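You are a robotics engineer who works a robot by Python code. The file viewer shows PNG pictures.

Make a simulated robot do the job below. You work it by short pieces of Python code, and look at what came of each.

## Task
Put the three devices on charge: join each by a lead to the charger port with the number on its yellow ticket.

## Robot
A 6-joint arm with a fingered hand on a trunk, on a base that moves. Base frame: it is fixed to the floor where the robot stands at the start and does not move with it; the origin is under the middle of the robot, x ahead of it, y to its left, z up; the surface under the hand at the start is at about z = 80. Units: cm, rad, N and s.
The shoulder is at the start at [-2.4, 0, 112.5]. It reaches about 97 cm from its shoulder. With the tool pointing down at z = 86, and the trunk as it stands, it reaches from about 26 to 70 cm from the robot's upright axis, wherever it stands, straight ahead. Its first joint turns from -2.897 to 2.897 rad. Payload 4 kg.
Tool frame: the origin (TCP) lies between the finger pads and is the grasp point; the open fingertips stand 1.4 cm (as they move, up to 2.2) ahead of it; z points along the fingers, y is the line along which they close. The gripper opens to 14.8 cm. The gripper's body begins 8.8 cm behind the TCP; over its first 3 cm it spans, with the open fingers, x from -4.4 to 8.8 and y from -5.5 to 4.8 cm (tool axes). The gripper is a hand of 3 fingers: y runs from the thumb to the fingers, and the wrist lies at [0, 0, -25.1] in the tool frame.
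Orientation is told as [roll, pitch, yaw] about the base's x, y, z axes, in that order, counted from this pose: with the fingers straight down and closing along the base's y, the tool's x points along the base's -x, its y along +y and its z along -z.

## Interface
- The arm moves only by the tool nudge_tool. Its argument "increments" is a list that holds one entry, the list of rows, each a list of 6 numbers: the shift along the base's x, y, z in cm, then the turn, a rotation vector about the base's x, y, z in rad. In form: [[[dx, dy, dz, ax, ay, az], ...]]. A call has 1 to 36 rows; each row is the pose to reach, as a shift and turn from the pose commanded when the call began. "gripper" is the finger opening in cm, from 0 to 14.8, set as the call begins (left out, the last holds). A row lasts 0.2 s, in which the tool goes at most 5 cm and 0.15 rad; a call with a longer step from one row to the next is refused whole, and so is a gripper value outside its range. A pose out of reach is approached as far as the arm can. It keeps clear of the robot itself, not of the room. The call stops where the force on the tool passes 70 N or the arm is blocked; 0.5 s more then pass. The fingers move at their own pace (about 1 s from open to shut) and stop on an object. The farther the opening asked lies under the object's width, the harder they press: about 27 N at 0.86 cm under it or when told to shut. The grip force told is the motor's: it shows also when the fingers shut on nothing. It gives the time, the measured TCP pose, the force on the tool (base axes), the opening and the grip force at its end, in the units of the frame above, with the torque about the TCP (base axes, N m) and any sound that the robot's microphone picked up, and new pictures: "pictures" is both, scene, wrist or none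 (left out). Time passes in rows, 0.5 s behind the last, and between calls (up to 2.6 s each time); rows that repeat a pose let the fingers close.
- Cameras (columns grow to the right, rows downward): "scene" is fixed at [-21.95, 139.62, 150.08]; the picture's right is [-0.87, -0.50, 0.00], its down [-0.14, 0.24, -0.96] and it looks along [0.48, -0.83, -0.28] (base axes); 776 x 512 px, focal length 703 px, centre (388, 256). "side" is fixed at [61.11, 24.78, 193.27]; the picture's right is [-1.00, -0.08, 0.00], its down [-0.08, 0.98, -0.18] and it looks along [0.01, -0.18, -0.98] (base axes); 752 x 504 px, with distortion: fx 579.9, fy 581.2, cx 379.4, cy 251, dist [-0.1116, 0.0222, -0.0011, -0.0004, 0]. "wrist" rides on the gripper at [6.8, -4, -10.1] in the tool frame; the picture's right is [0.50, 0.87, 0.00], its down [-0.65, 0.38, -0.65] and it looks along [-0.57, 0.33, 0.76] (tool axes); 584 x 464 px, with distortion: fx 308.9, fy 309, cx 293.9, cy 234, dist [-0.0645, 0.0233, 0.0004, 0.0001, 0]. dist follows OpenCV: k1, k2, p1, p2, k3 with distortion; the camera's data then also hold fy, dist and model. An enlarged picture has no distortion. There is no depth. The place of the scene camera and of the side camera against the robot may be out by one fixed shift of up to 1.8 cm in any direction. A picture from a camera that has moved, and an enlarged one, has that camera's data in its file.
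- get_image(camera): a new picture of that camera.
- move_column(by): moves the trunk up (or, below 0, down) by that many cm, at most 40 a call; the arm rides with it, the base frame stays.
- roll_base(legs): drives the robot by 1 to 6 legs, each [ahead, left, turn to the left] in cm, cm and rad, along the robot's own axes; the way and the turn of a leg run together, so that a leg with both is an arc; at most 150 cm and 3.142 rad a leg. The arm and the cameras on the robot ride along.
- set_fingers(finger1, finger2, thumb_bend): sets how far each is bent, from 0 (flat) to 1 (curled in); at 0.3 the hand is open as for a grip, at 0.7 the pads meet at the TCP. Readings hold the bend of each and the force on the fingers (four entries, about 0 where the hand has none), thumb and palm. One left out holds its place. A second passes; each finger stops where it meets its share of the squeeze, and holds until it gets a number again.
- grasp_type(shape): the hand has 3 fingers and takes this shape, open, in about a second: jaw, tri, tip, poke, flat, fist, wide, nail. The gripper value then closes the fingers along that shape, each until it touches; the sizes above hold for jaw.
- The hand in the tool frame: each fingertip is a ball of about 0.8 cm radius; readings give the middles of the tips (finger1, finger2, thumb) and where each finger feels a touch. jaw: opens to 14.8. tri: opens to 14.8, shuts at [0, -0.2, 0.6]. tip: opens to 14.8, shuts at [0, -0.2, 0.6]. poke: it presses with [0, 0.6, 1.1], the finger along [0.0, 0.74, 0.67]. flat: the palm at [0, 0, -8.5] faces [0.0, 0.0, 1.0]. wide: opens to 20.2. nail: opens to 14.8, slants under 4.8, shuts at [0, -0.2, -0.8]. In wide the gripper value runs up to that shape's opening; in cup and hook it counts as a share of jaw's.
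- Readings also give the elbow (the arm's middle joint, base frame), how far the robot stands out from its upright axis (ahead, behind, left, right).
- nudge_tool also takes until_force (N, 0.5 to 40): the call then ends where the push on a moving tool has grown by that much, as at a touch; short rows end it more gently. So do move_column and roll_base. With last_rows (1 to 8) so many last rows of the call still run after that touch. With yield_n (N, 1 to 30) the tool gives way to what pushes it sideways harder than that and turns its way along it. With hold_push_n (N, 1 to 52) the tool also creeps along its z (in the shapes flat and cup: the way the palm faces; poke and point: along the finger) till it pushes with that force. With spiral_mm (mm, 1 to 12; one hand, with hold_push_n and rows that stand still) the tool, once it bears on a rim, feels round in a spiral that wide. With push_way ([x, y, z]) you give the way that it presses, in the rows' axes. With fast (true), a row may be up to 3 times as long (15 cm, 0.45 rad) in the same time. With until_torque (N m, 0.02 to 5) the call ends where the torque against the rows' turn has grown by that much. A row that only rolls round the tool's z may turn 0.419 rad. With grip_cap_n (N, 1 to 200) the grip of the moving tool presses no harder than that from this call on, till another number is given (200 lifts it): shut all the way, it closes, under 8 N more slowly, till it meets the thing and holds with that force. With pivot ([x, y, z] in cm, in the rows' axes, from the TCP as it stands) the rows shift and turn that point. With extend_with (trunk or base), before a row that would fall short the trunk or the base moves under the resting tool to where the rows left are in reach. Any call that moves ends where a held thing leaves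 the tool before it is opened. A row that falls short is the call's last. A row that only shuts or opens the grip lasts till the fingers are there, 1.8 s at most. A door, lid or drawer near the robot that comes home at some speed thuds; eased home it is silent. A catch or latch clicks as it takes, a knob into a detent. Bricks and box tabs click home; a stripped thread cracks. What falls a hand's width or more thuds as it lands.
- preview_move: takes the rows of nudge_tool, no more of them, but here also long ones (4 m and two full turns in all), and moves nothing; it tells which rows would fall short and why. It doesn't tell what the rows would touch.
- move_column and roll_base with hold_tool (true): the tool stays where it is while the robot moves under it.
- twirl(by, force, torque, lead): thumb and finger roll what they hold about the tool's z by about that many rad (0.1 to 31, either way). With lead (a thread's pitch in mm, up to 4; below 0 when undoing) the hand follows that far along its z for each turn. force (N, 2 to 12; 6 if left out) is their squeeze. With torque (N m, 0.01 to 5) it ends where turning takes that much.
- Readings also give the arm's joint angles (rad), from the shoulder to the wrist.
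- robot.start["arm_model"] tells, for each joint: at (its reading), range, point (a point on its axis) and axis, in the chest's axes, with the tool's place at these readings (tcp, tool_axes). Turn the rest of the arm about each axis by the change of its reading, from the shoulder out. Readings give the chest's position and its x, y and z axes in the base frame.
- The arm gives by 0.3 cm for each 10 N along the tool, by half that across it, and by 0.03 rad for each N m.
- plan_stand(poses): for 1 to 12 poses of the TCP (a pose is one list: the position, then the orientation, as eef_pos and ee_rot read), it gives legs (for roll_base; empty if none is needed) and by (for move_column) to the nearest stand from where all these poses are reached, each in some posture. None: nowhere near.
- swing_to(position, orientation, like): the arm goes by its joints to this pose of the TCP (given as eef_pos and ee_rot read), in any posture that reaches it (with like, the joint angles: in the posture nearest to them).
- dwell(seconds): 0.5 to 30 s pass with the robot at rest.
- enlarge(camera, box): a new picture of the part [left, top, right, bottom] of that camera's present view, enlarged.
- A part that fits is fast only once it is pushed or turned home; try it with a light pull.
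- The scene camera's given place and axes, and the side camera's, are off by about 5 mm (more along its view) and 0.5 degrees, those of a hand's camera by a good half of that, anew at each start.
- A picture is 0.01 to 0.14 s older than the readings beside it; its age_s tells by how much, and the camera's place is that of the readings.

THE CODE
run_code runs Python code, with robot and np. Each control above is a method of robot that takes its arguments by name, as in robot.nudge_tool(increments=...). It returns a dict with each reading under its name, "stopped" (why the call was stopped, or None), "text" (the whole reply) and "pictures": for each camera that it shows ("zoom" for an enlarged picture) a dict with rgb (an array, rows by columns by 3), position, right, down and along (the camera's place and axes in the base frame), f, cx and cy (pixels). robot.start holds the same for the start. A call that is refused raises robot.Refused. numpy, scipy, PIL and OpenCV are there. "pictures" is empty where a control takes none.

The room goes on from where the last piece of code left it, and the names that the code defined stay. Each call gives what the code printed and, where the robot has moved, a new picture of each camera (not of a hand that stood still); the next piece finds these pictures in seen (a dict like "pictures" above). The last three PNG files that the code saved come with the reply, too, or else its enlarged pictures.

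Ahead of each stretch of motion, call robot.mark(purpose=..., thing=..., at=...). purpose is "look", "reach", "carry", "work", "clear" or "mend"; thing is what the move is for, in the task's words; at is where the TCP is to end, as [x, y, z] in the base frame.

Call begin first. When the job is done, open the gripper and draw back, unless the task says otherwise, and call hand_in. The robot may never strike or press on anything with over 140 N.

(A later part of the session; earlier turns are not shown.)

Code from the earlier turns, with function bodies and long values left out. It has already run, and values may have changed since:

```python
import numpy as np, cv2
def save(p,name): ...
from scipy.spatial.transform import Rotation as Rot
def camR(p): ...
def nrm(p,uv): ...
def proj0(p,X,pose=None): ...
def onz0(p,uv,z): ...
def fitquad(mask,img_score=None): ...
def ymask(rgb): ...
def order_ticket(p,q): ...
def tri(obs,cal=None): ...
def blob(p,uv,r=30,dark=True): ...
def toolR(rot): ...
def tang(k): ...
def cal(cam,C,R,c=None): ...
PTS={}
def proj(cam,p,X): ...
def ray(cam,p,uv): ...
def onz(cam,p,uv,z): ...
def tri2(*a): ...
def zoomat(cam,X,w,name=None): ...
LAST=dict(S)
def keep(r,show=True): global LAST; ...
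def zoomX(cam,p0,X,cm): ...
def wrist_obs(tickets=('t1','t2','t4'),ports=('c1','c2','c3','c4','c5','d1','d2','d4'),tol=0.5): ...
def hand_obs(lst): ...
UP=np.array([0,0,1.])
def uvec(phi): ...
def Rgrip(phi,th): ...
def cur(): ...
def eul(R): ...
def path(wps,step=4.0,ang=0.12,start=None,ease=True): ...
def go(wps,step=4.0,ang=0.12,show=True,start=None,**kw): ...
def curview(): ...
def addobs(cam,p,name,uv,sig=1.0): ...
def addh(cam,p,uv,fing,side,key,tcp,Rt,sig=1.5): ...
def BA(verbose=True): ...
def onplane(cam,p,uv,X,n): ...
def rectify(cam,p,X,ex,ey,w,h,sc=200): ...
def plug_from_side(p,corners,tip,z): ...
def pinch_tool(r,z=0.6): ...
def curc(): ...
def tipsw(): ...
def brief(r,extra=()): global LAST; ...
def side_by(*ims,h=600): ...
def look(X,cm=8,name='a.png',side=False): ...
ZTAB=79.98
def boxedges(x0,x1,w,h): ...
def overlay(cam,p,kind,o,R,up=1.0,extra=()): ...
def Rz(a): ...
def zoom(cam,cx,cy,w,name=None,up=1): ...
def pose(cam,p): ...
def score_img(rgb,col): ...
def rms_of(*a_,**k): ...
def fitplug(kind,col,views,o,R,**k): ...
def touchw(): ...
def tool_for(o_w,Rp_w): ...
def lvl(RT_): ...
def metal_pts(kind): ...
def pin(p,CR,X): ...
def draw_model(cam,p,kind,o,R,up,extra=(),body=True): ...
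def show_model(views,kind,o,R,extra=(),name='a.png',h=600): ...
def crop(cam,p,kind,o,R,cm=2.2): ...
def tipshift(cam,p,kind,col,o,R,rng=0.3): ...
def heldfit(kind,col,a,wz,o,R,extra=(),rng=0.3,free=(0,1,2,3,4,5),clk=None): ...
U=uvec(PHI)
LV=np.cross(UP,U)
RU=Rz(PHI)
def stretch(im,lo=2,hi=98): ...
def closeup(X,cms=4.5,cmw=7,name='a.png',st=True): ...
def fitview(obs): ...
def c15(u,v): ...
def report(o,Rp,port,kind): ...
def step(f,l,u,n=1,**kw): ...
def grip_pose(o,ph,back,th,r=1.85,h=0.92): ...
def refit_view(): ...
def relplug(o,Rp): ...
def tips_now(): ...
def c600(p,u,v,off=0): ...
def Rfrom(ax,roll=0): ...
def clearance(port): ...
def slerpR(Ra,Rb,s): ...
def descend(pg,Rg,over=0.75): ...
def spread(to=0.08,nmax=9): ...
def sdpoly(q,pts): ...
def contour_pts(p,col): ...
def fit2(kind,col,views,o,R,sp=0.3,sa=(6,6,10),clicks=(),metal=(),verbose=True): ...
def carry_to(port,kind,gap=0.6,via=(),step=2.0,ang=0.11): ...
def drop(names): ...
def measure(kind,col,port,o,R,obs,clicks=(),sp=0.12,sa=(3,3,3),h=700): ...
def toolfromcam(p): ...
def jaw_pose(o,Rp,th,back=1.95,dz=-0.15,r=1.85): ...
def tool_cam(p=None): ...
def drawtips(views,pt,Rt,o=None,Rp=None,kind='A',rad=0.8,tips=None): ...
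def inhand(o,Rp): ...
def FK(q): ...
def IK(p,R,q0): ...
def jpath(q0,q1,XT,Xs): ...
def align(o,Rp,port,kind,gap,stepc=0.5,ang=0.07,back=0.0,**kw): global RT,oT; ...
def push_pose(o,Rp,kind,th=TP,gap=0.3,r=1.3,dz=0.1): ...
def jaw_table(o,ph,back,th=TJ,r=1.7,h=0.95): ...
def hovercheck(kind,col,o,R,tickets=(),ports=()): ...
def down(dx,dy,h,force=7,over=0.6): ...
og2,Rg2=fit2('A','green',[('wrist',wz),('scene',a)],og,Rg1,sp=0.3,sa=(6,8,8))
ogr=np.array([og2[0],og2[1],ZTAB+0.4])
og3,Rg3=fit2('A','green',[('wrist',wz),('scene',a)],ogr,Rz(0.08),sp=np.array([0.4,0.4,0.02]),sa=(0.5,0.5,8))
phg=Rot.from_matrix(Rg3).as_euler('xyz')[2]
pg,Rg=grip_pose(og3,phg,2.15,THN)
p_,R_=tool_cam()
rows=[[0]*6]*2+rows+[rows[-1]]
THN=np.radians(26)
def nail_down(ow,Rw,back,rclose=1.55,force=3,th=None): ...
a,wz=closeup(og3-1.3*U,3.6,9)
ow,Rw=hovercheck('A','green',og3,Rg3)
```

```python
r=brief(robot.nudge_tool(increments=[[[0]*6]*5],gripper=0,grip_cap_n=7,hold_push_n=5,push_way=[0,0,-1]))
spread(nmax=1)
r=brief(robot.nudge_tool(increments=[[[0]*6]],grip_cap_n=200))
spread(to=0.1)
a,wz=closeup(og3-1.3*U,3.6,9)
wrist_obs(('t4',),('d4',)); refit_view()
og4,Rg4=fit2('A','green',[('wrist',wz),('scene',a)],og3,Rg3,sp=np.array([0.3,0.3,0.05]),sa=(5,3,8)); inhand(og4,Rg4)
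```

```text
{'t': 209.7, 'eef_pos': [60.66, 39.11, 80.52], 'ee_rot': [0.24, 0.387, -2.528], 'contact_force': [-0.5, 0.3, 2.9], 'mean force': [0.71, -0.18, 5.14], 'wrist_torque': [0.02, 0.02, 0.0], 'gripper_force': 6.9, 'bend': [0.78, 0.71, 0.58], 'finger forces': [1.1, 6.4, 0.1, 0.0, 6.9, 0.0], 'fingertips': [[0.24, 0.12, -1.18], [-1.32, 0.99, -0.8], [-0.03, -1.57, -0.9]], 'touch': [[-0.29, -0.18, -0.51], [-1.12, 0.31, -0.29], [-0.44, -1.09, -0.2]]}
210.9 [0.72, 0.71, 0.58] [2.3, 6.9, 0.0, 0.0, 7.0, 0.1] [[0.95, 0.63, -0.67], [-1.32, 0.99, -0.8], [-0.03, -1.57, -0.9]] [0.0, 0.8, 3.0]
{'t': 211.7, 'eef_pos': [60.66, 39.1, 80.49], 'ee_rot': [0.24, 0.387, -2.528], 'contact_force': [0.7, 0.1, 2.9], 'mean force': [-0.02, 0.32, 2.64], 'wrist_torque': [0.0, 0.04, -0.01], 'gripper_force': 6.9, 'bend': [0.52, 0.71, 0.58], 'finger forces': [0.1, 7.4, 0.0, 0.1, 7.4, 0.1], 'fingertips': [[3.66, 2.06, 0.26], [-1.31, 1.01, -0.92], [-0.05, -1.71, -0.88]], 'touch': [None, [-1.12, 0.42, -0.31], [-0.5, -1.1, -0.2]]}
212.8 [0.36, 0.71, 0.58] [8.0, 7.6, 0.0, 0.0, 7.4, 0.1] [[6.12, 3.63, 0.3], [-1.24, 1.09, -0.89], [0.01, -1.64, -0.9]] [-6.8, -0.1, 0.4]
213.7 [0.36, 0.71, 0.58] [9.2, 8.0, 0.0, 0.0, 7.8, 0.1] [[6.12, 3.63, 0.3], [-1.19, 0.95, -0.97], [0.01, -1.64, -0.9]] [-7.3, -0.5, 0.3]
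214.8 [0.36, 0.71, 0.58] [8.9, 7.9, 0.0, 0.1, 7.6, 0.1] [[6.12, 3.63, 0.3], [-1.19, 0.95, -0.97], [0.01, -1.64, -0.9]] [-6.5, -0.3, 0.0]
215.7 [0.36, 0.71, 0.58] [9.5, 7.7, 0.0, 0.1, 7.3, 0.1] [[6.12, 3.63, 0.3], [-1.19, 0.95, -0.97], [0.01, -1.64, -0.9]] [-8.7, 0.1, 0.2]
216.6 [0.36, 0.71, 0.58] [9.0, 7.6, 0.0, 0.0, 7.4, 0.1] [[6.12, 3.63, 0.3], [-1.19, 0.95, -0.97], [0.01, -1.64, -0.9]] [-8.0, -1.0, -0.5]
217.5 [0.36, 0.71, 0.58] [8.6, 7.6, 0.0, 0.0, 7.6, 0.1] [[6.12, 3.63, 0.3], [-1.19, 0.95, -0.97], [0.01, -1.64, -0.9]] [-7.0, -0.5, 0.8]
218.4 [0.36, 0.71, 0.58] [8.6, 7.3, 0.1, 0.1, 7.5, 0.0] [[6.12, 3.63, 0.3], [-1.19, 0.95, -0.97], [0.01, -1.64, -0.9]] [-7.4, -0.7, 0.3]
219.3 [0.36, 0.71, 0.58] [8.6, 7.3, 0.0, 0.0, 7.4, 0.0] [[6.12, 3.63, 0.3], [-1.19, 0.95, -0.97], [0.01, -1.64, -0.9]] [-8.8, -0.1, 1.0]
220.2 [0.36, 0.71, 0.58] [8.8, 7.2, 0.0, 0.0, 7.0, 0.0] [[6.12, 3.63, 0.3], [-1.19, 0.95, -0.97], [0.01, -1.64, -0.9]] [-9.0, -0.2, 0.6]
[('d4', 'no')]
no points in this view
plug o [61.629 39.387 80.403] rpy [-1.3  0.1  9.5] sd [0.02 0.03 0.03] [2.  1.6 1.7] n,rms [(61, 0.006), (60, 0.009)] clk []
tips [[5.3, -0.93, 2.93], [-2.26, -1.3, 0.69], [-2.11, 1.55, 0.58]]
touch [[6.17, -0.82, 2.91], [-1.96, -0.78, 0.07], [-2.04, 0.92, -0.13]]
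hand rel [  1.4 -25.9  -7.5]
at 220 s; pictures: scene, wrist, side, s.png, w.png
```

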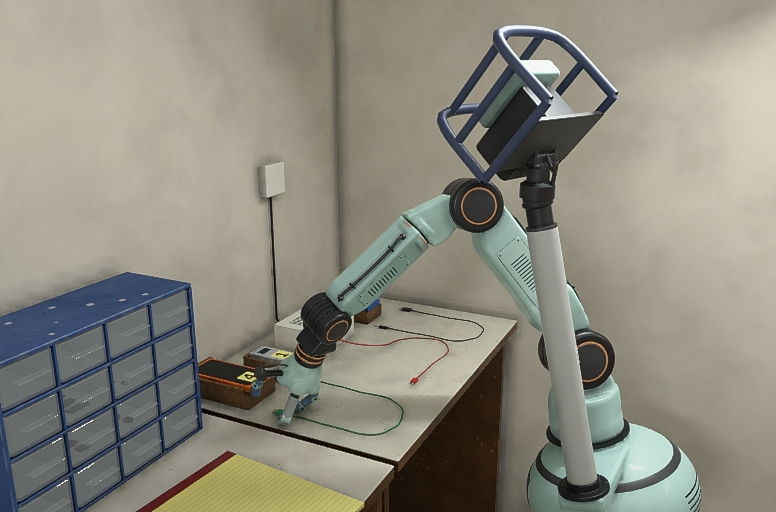

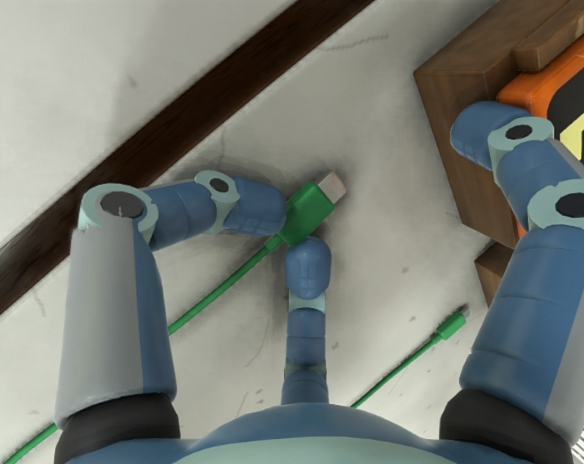

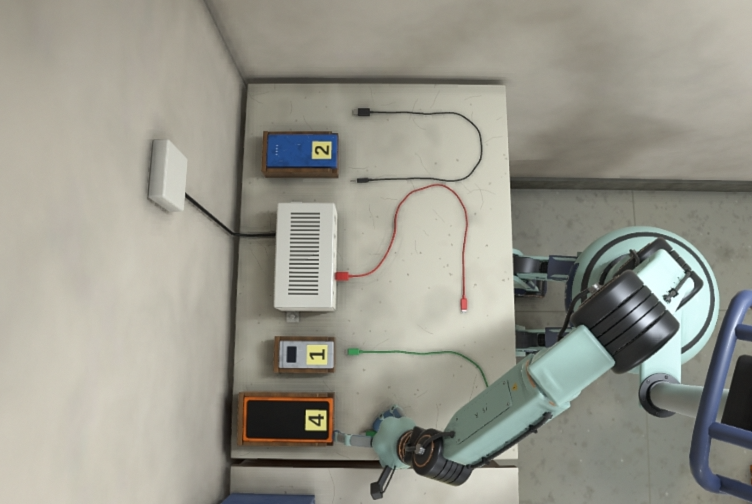

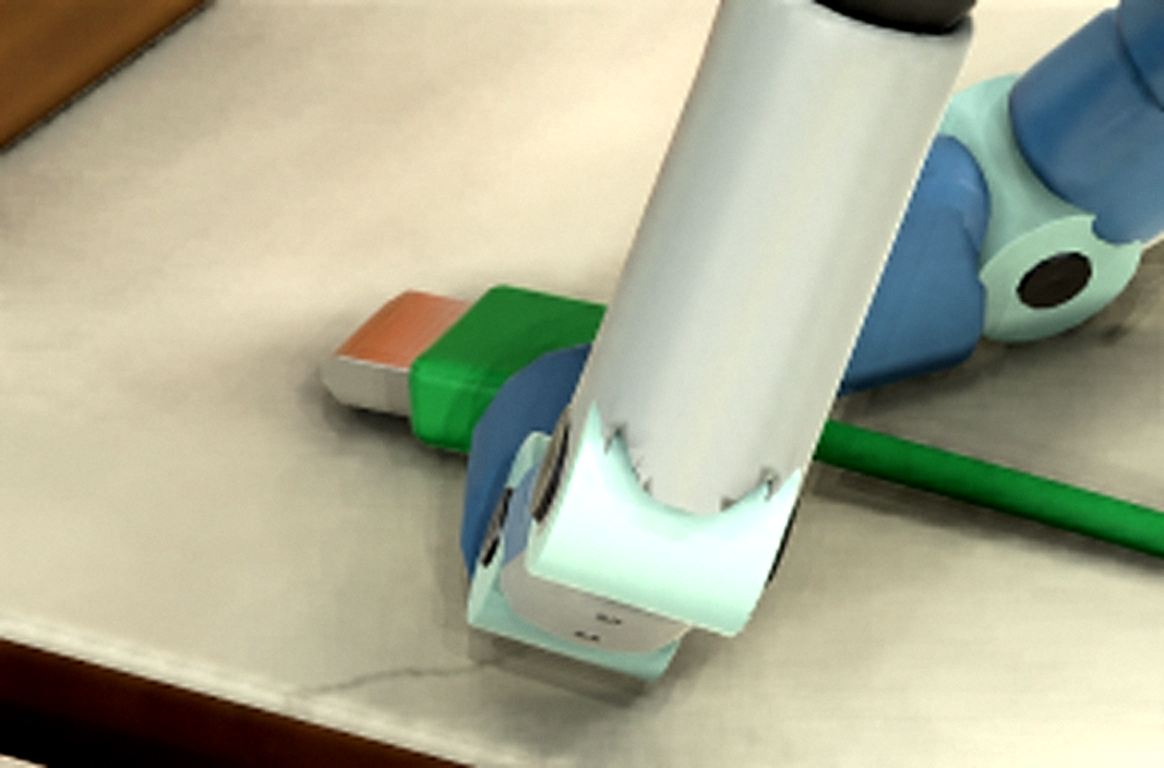

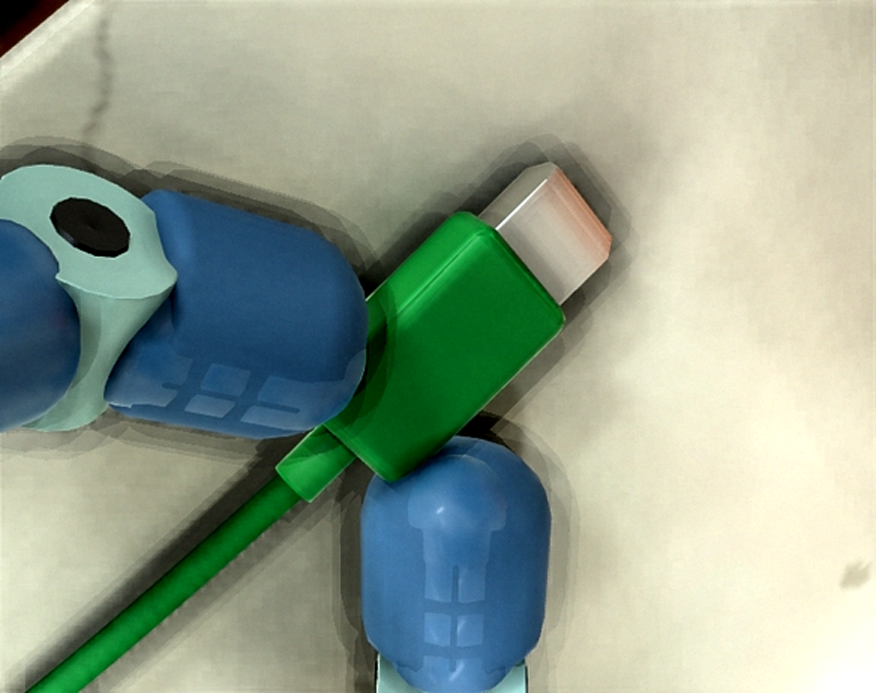

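```python
def spread(to=0.08,nmax=4):
    for i in range(nmax):
        r=robot.set_fingers(finger1=0.0); keep(r,False)
        print(r['t'],r['bend'],r['finger forces'],r['fingertips'],r['contact_force'])
        if r['bend'][0]<=to or min(r['finger forces'][1],r['finger forces'][4])<2 or (r['finger forces'][0]>1.5 and r['bend'][0]<0.6): break
robot.mark(purpose='carry',thing='green lead: big plug to charger port 4',at=list(PTS['c4']-2.5*U+[0,0,0.1]))
rows=[list(-f*U+u*UP)+[0,0,0] for f,u in ((0.25,0.2),(0.7,0.55),(1.5,1.0),(2.5,1.5),(3.3,1.9),(3.7,2.0))]
r=brief(robot.nudge_tool(increments=[rows],grip_cap_n=7.5))
og=og4-3.7*U+[0,0,1.9]
a,wz=closeup(og-1.3*U,3.6,9)
wrist_obs(('t4','t1'),('d4',)); refit_view()
og5,Rg5=fit2('A','green',[('wrist',wz),('scene',a)],og,Rg4,sp=0.3,sa=(8,8,8)); inhand(og5,Rg5)
```

```text
{'t': 221.9, 'eef_pos': [56.82, 38.85, 82.38], 'ee_rot': [0.241, 0.386, -2.524], 'contact_force': [0.6, 0.3, 0.5], 'wrist_torque': [0.03, 0.0, -0.04], 'gripper_force': 5.8, 'bend': [0.3, 0.72, 0.57], 'finger forces': [0.0, 6.3, 0.0, 0.0, 6.4, 0.0], 'fingertips': [[7.03, 4.23, -0.04], [-1.19, 0.95, -0.97], [0.01, -1.64, -0.9]], 'touch': [None, [-1.06, 0.27, -0.35], [-0.31, -1.08, -0.46]]}
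[('d4', 'no')]
no points in this view
plug o [58.029 39.325 82.456] rpy [-1.6 -1.3 10. ] sd [0.02 0.02 0.03] [2.  2.  1.6] n,rms [(75, 0.009), (71, 0.008)] clk []
tips [[6.18, -1.34, 3.38], [-2.27, -1.46, 0.59], [-2.11, 1.39, 0.48]]
touch [[-2.14, -0.81, -0.06], [-2.01, 0.73, 0.07]]
hand rel [  1.4 -24.4  -8. ]
at 222 s; pictures: scene, wrist, side, s.png, w.png
```

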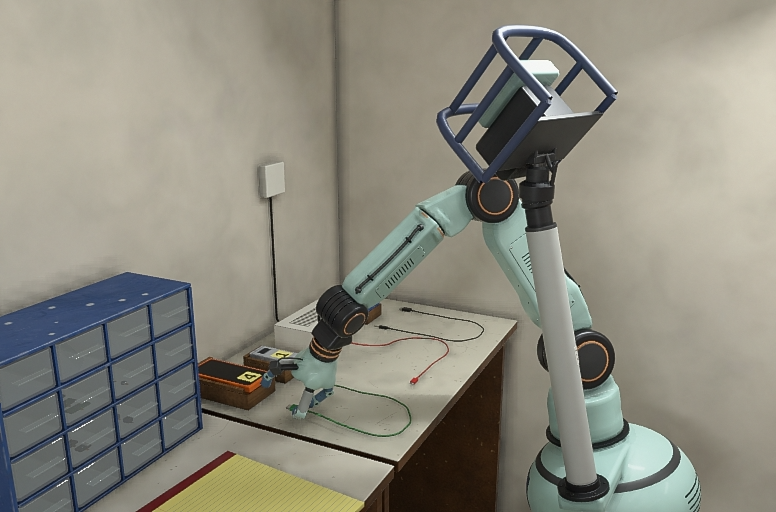

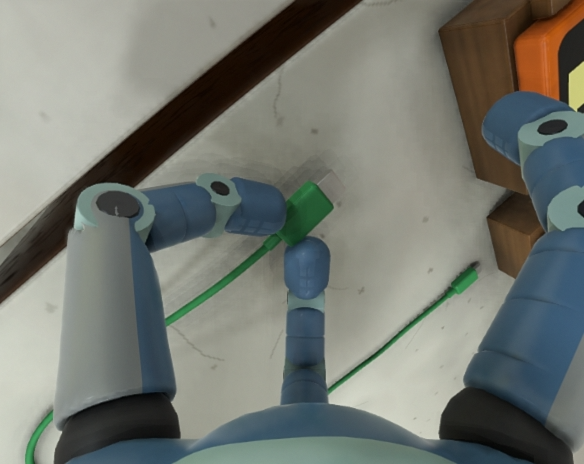

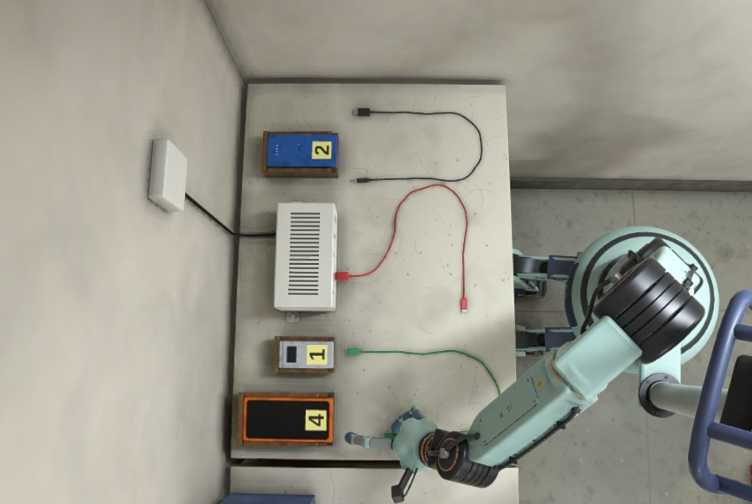

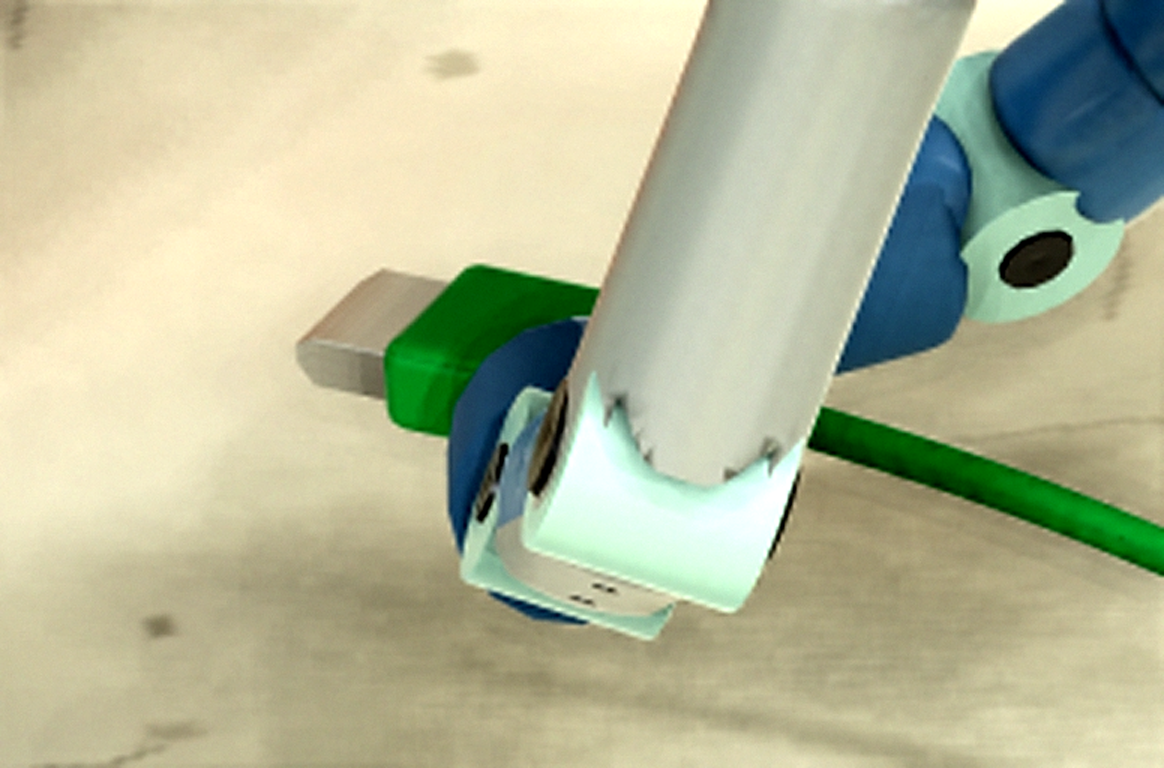

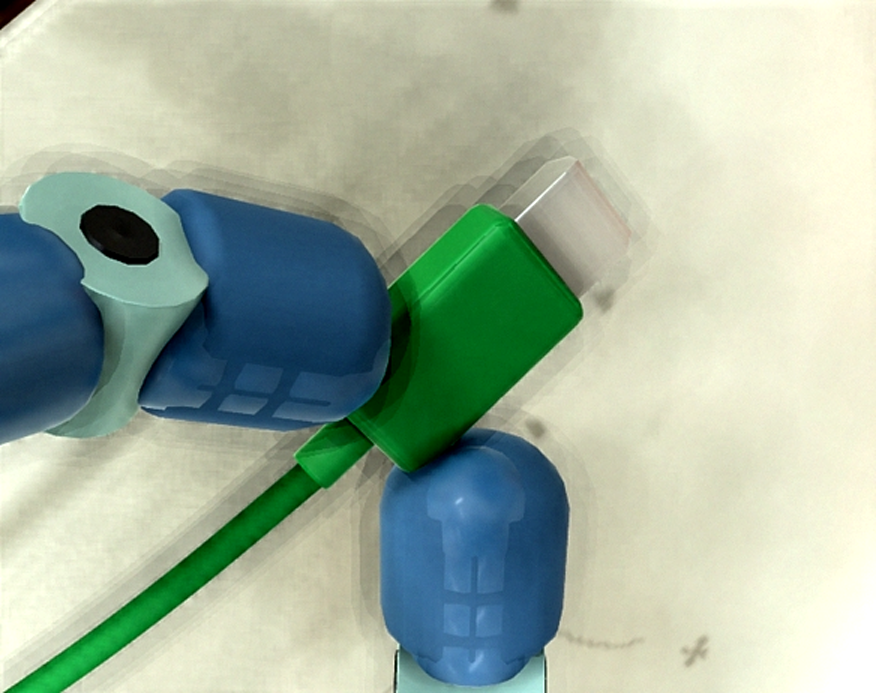

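```python
p_,R_=tool_cam(); oT=R_.T@(og5-p_); RT=R_.T@Rg5
_,Rt_=tool_for(PTS['c4'],RU)
wps=[]
for X,s in (((58.6,37,86),0.1),((60.5,23,88.3),0.5),((64.5,8,89.3),0.9),(PTS['c4']-2.0*U+[0,0,4.6],1.0)):
    Rs=slerpR(R_,Rt_,s); wps.append((np.array(X)-Rs@oT,Rs))
rows=path(wps,step=2.2,ang=0.1,start=(p_,R_)); print(len(rows))
def checkpath(rows,every=3):
    q=np.array(LAST['joint angles']); pf,Rf=FK(q); out=[]
    for row in rows:
        q=IK(pf+row[:3],Rot.from_rotvec(row[3:]).as_matrix()@Rf,q); out.append(q[4:].copy())
    out=np.array(out); print('wrist',np.round(out[::every],2).tolist(),'min|q5|',np.abs(out[:,1]).min(),'max dq',np.abs(np.diff(out,axis=0)).max() if len(out)>1 else 0)
    pv=robot.preview_move(increments=[rows])['text']; print(pv); return 'every row' in pv
if checkpath(rows):
    r=brief(robot.nudge_tool(increments=[rows]),('joint angles',))
    og=PTS['c4']-2.0*U+[0,0,4.6]
    a,wz=closeup(og-1.3*U,3.6,9)
```

```text
21
wrist [[-0.78, 0.66, 2.33], [-0.69, 0.68, 2.18], [-0.6, 0.63, 2.02], [-0.47, 0.57, 1.79], [-0.28, 0.54, 1.51], [-0.07, 0.54, 1.2], [0.09, 0.57, 0.96]] min|q5| 0.5406049958962654 max dq 0.10224749954079893
every row is in reach
fingertips at the last pose, as now bent (base frame): [[74.9, 1.5, 92.2], [66.4, 0.6, 89.4], [66.4, 3.5, 89.3]]
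{'t': 226.5, 'eef_pos': [67.31, 1.84, 88.72], 'ee_rot': [0.208, 0.379, -2.635], 'contact_force': [0.4, 0.6, -0.3], 'wrist_torque': [0.01, 0.02, 0.02], 'gripper_force': 5.8, 'bend': [0.3, 0.72, 0.57], 'finger forces': [0.1, 6.2, 0.0, 0.1, 6.3, 0.0], 'fingertips': [[7.03, 4.23, -0.04], [-1.19, 0.95, -0.97], [0.01, -1.64, -0.9]], 'touch': [None, [-0.98, 0.37, -0.19], [-0.39, -1.26, -0.37]], 'joint angles': [0.12, 0.084, 0.0, 1.824, 0.127, 0.585, 0.899]}
at 226 s; pictures: scene, wrist, side, s.png, w.png
```

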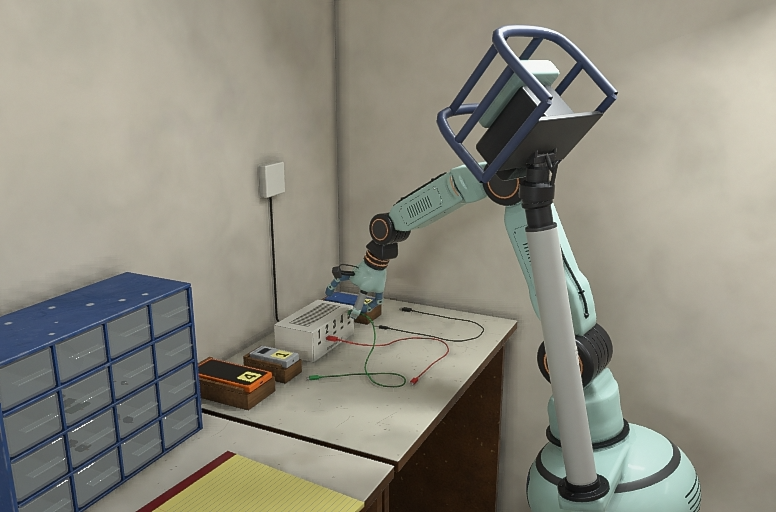

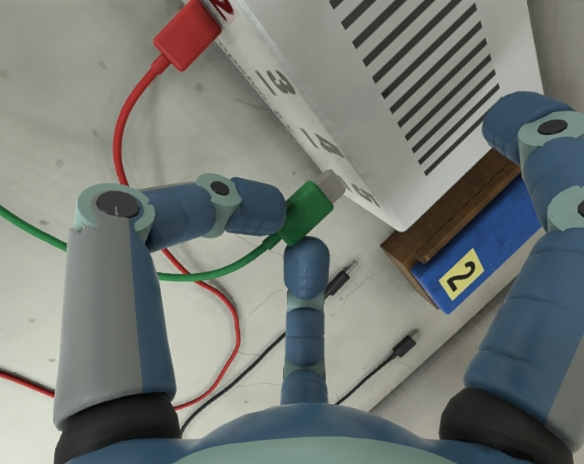

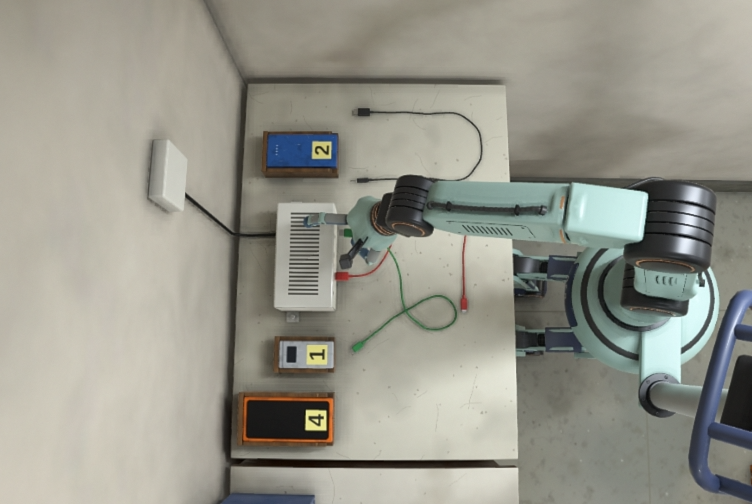

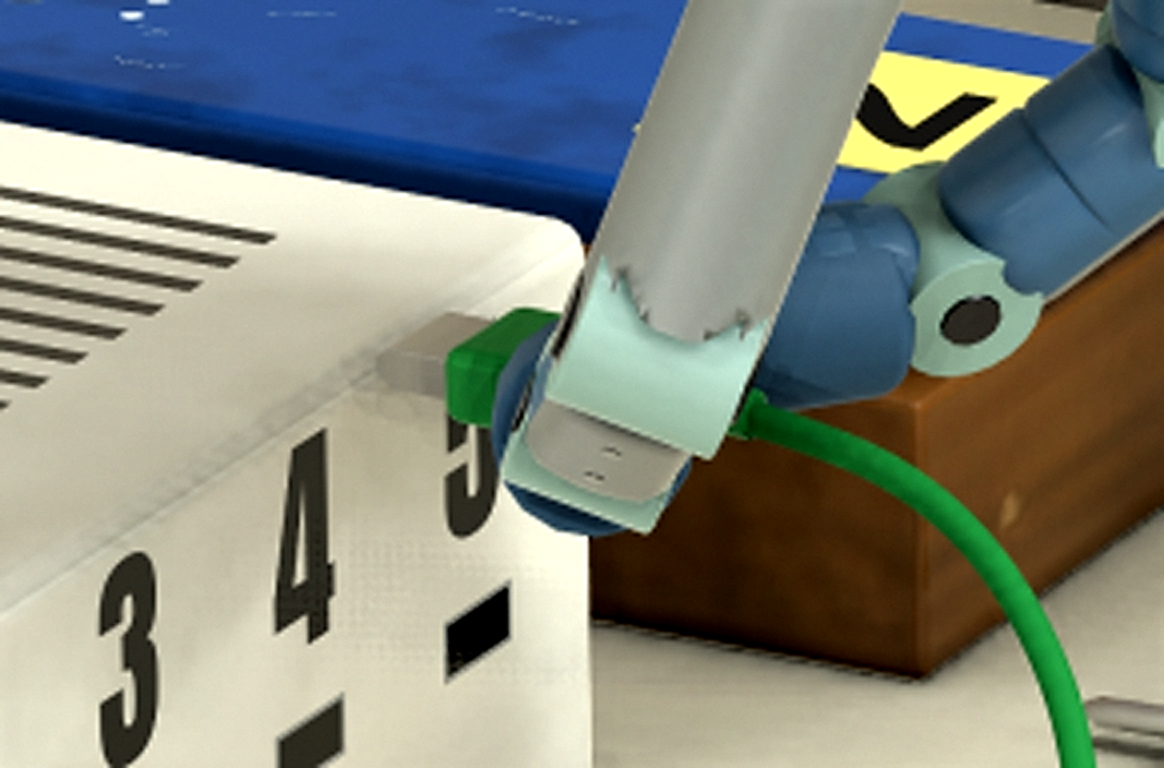

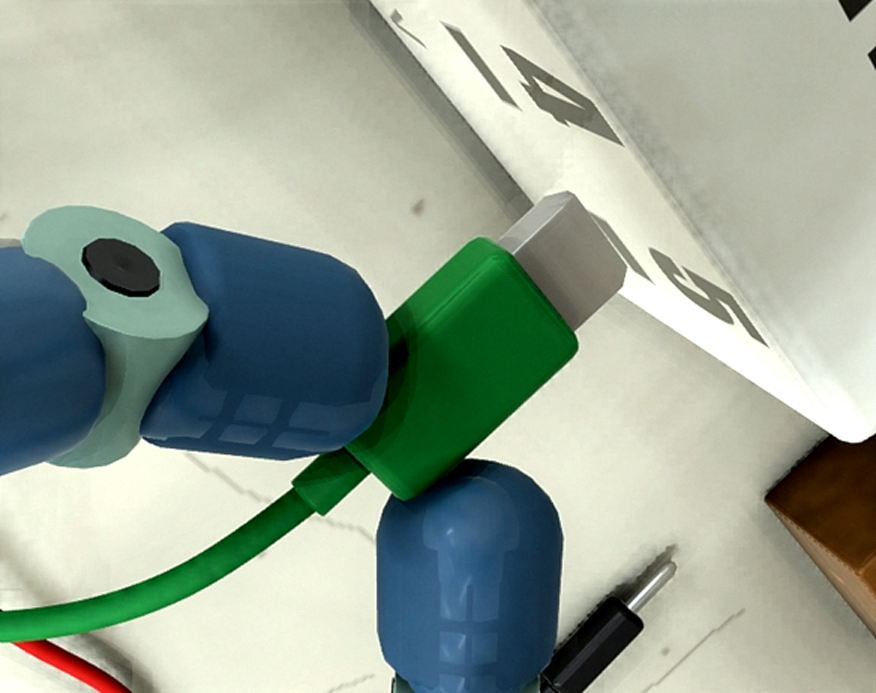

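```python
r=brief(robot.nudge_tool(increments=[[[0.02,0,-0.5,0,0,0],[0.05,0,-1.2,0,0,0],[0.1,0.01,-1.7,0,0,0]]],grip_cap_n=14))
spread(to=0.06,nmax=3)
if LAST['bend'][0]<0.1:
    rows=[list(f*U-u*UP)+[0,0,0] for f,u in ((0.03,0.5),(0.1,1.3),(0.22,2.1),(0.35,2.65),(0.45,2.9))]
    r=brief(robot.nudge_tool(increments=[rows],grip_cap_n=7.5))
a,wz=closeup(PTS['c4']-1.2*U,3.6,7)
```

```text
{'t': 227.6, 'eef_pos': [67.55, 2.09, 86.94], 'ee_rot': [0.208, 0.379, -2.635], 'contact_force': [0.2, 0.7, -0.1], 'wrist_torque': [0.01, -0.03, -0.04], 'gripper_force': 6.1, 'bend': [0.19, 0.71, 1.0], 'finger forces': [0.0, 6.1, 0.0, 0.1, 6.2, 0.1], 'fingertips': [[8.26, 4.72, -0.4], [-1.19, 0.95, -0.97], [0.01, -1.64, -0.9]], 'touch': [None, [-1.04, 0.26, -0.28], [-0.41, -1.08, -0.48]]}
228.5 [0.09, 0.71, 0.56] [0.0, 6.0, 0.0, 0.0, 6.2, 0.1] [[9.14, 5.33, -0.79], [-1.14, 0.92, -0.91], [0.01, -1.64, -0.9]] [-0.3, -0.1, -0.2]
229.4 [0.0, 0.71, 0.56] [0.0, 6.0, 0.0, 0.0, 6.2, 0.0] [[9.82, 5.59, -1.4], [-1.23, 0.87, -0.82], [0.01, -1.64, -0.9]] [-0.4, 0.7, -0.5]
{'t': 230.8, 'eef_pos': [68.03, 2.28, 84.15], 'ee_rot': [0.208, 0.379, -2.635], 'contact_force': [-0.8, 0.0, -0.3], 'wrist_torque': [-0.06, 0.01, 0.03], 'gripper_force': 5.8, 'bend': [0.0, 0.71, 0.56], 'finger forces': [0.0, 6.1, 0.1, 0.0, 6.1, 0.0], 'fingertips': [[9.82, 5.59, -1.4], [-1.23, 0.87, -0.82], [0.01, -1.64, -0.9]], 'touch': [None, [-0.99, 0.29, -0.37], [-0.34, -1.07, -0.61]]}
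at 231 s; pictures: scene, wrist, side, s.png, w.png
```

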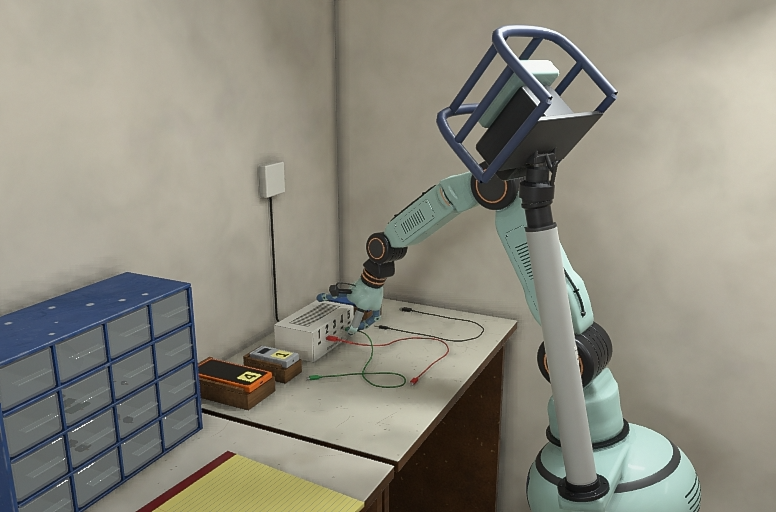

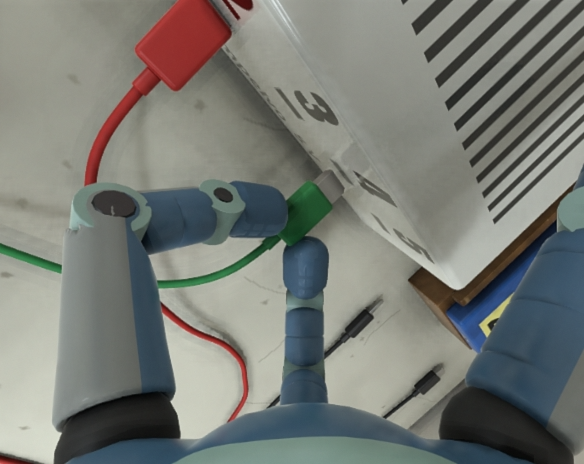

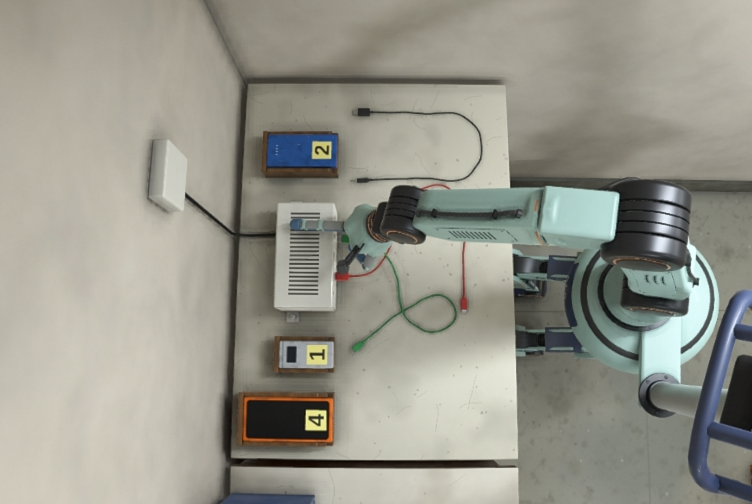

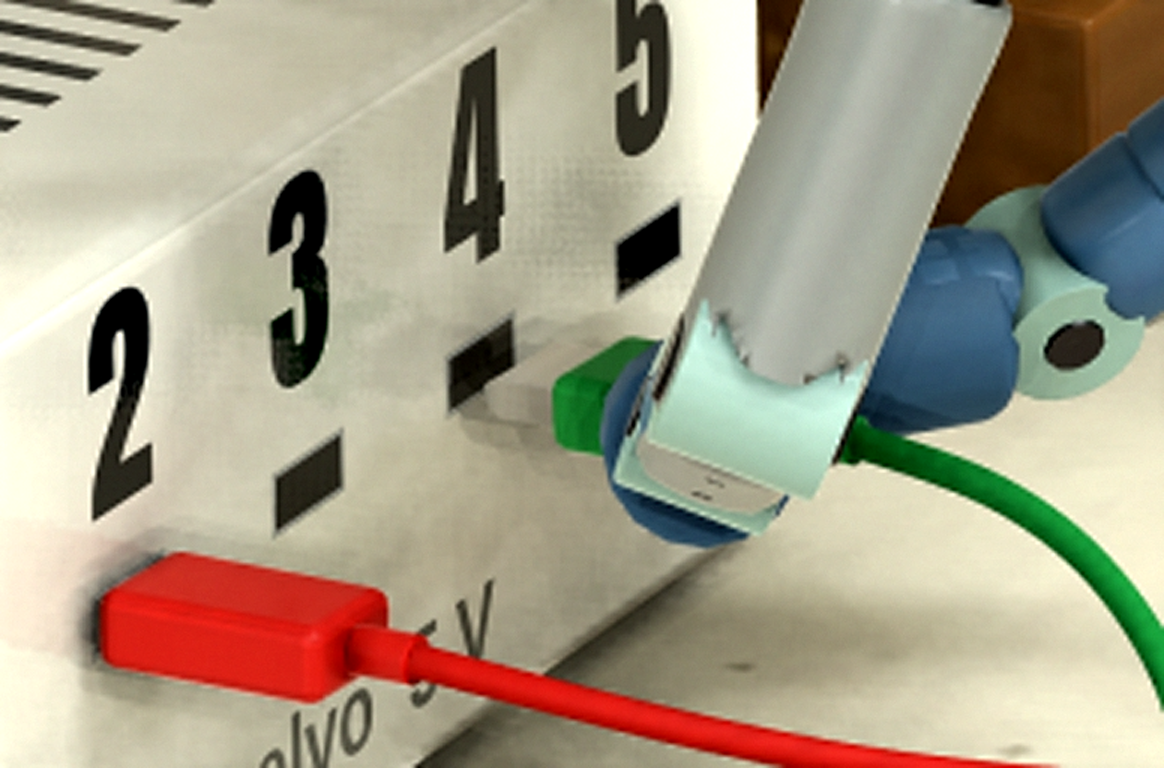

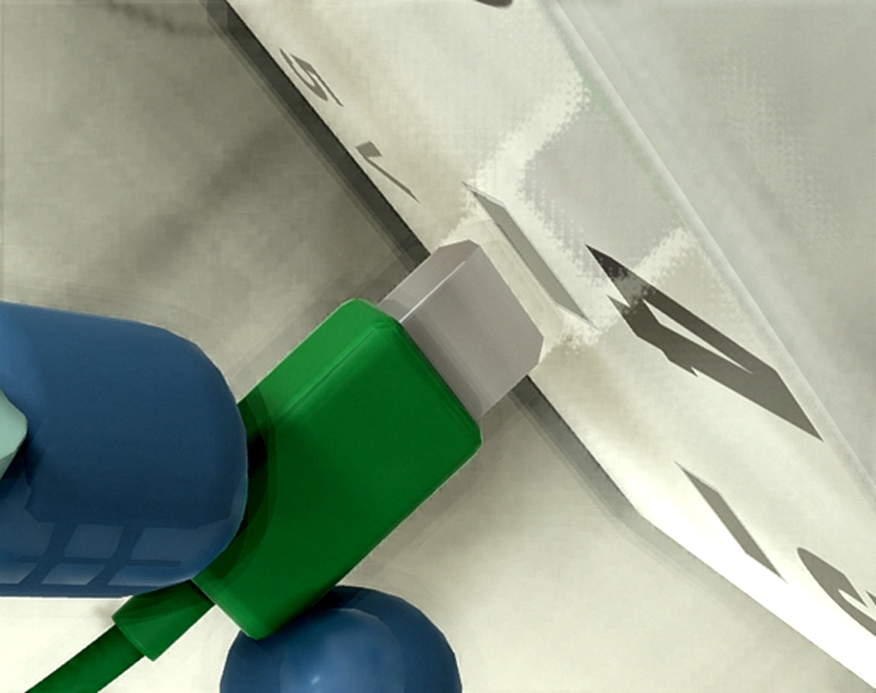

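```python
print('scene pred',pin(a,pose('scene',a),np.array([PTS['c4']]))[0],c15(481,364))
og6,Rg6=measure('A','green','c4',PTS['c4']-1.3*U,RU,[(wz,PTS['c4'],c15(529.5,255.5)),(wz,PTS['c5'],c15(730.5,520.5))],clicks=[('scene',a,(-3.3,0,0),c15(862,440))],sa=(4,4,4),sp=0.2)
inhand(og6,Rg6)
```

```text
scene pred [[320.474 242.307]] [320.5 242.5]
view e [ 0.112  0.012  0.035  0.    -0.    -0.   ] res [ 0.004 -0.005 -0.002  0.003]
plug o [69.303  2.302 84.05 ] rpy [1.4 1.5 2.7] sd [0.01 0.01 0.01] [1.8 0.5 0.7] n,rms [(29, 0.007), (100, 0.005)] clk [-0.01  0.  ]
tip rel. port (ahead,left,up) [-0.315 -0.136 -0.147] angles rel [ 1.4  1.5 -1.6]
tips [[8.31, -0.83, 6.48], [-2.23, -1.24, 0.7], [-2.15, 1.56, 0.68]]
touch [[-2.04, -0.64, 0.26], [-2.11, 0.88, 0.41]]
hand rel [ -0.2 -26.2  -5.6]
at 231 s; pictures: a.png
```

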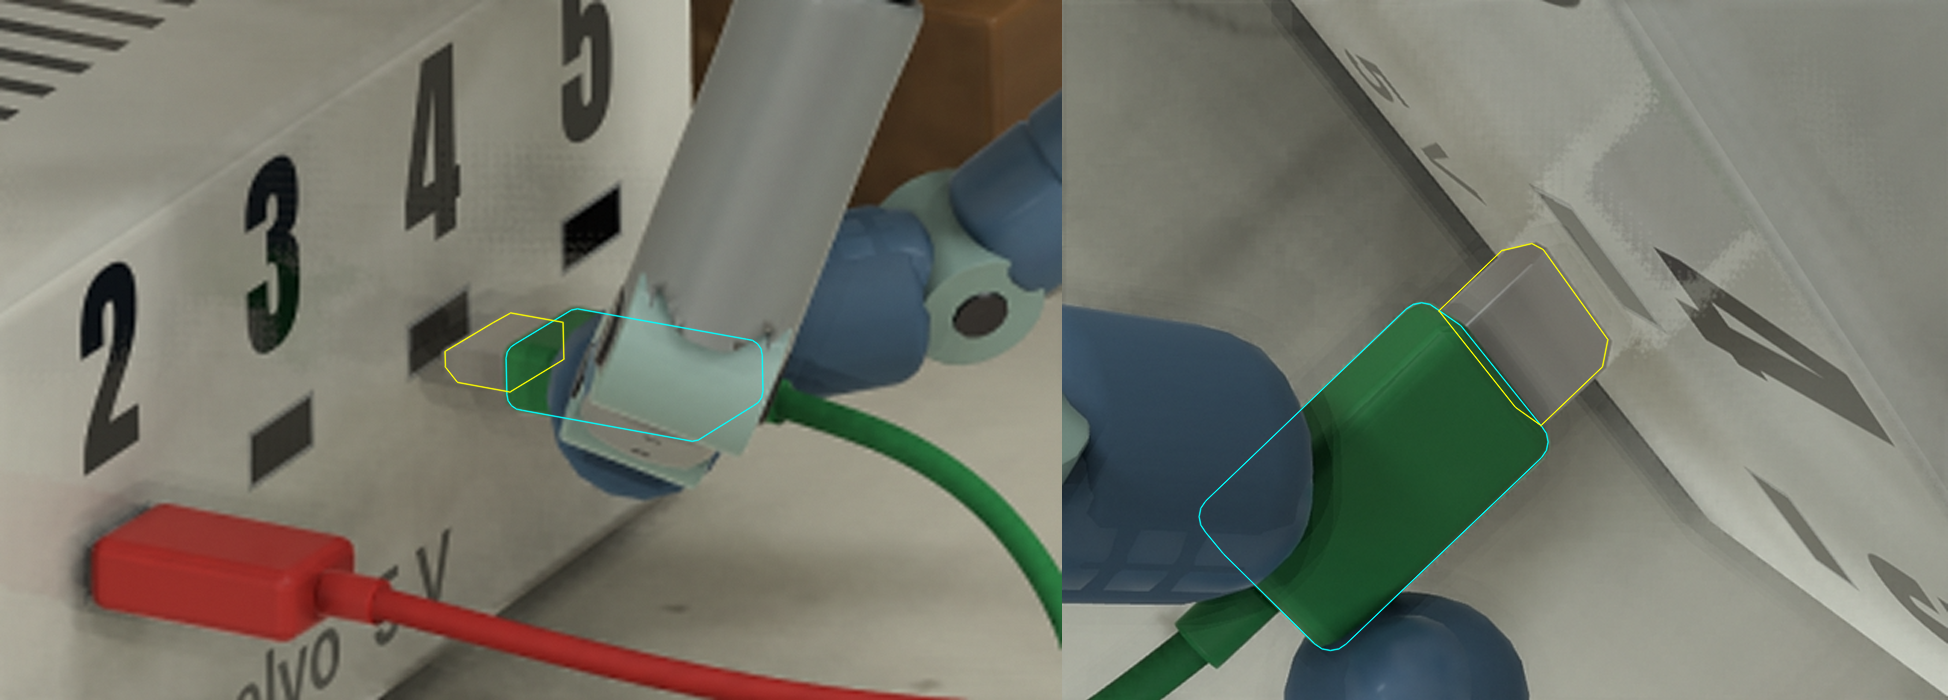

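```python
robot.mark(purpose='work',thing='green lead: push the big plug into charger port 4',at=list(np.array(LAST['eef_pos'])+1.0*U))
rows=[list(f*U+l*LV+u*UP)+[0,0,0] for f,l,u in ((0.08,0.13,0.15),(0.22,0.13,0.15),(0.36,0.13,0.16),(0.5,0.13,0.17),(0.58,0.12,0.18),(0.58,0.12,0.18),(0.58,0.12,0.18))]
r=brief(robot.nudge_tool(increments=[rows],until_force=3.5))
a,wz=closeup(PTS['c4']-1.2*U,3.6,7)
```

```text
{'t': 232.3, 'eef_pos': [68.53, 2.26, 84.3], 'ee_rot': [0.208, 0.379, -2.635], 'contact_force': [-1.1, -0.3, -0.1], 'mean force': [-1.32, -0.13, -0.07], 'wrist_torque': [-0.01, 0.01, 0.0], 'gripper_force': 6.1, 'bend': [0.0, 0.71, 0.56], 'finger forces': [0.1, 6.2, 0.1, 0.0, 6.5, 0.0], 'fingertips': [[9.82, 5.59, -1.4], [-1.29, 0.9, -0.78], [0.01, -1.64, -0.9]], 'touch': [None, [-1.13, 0.31, -0.23], [-0.25, -1.23, -0.59]]}
at 232 s; pictures: scene, wrist, side, s.png, w.png
```

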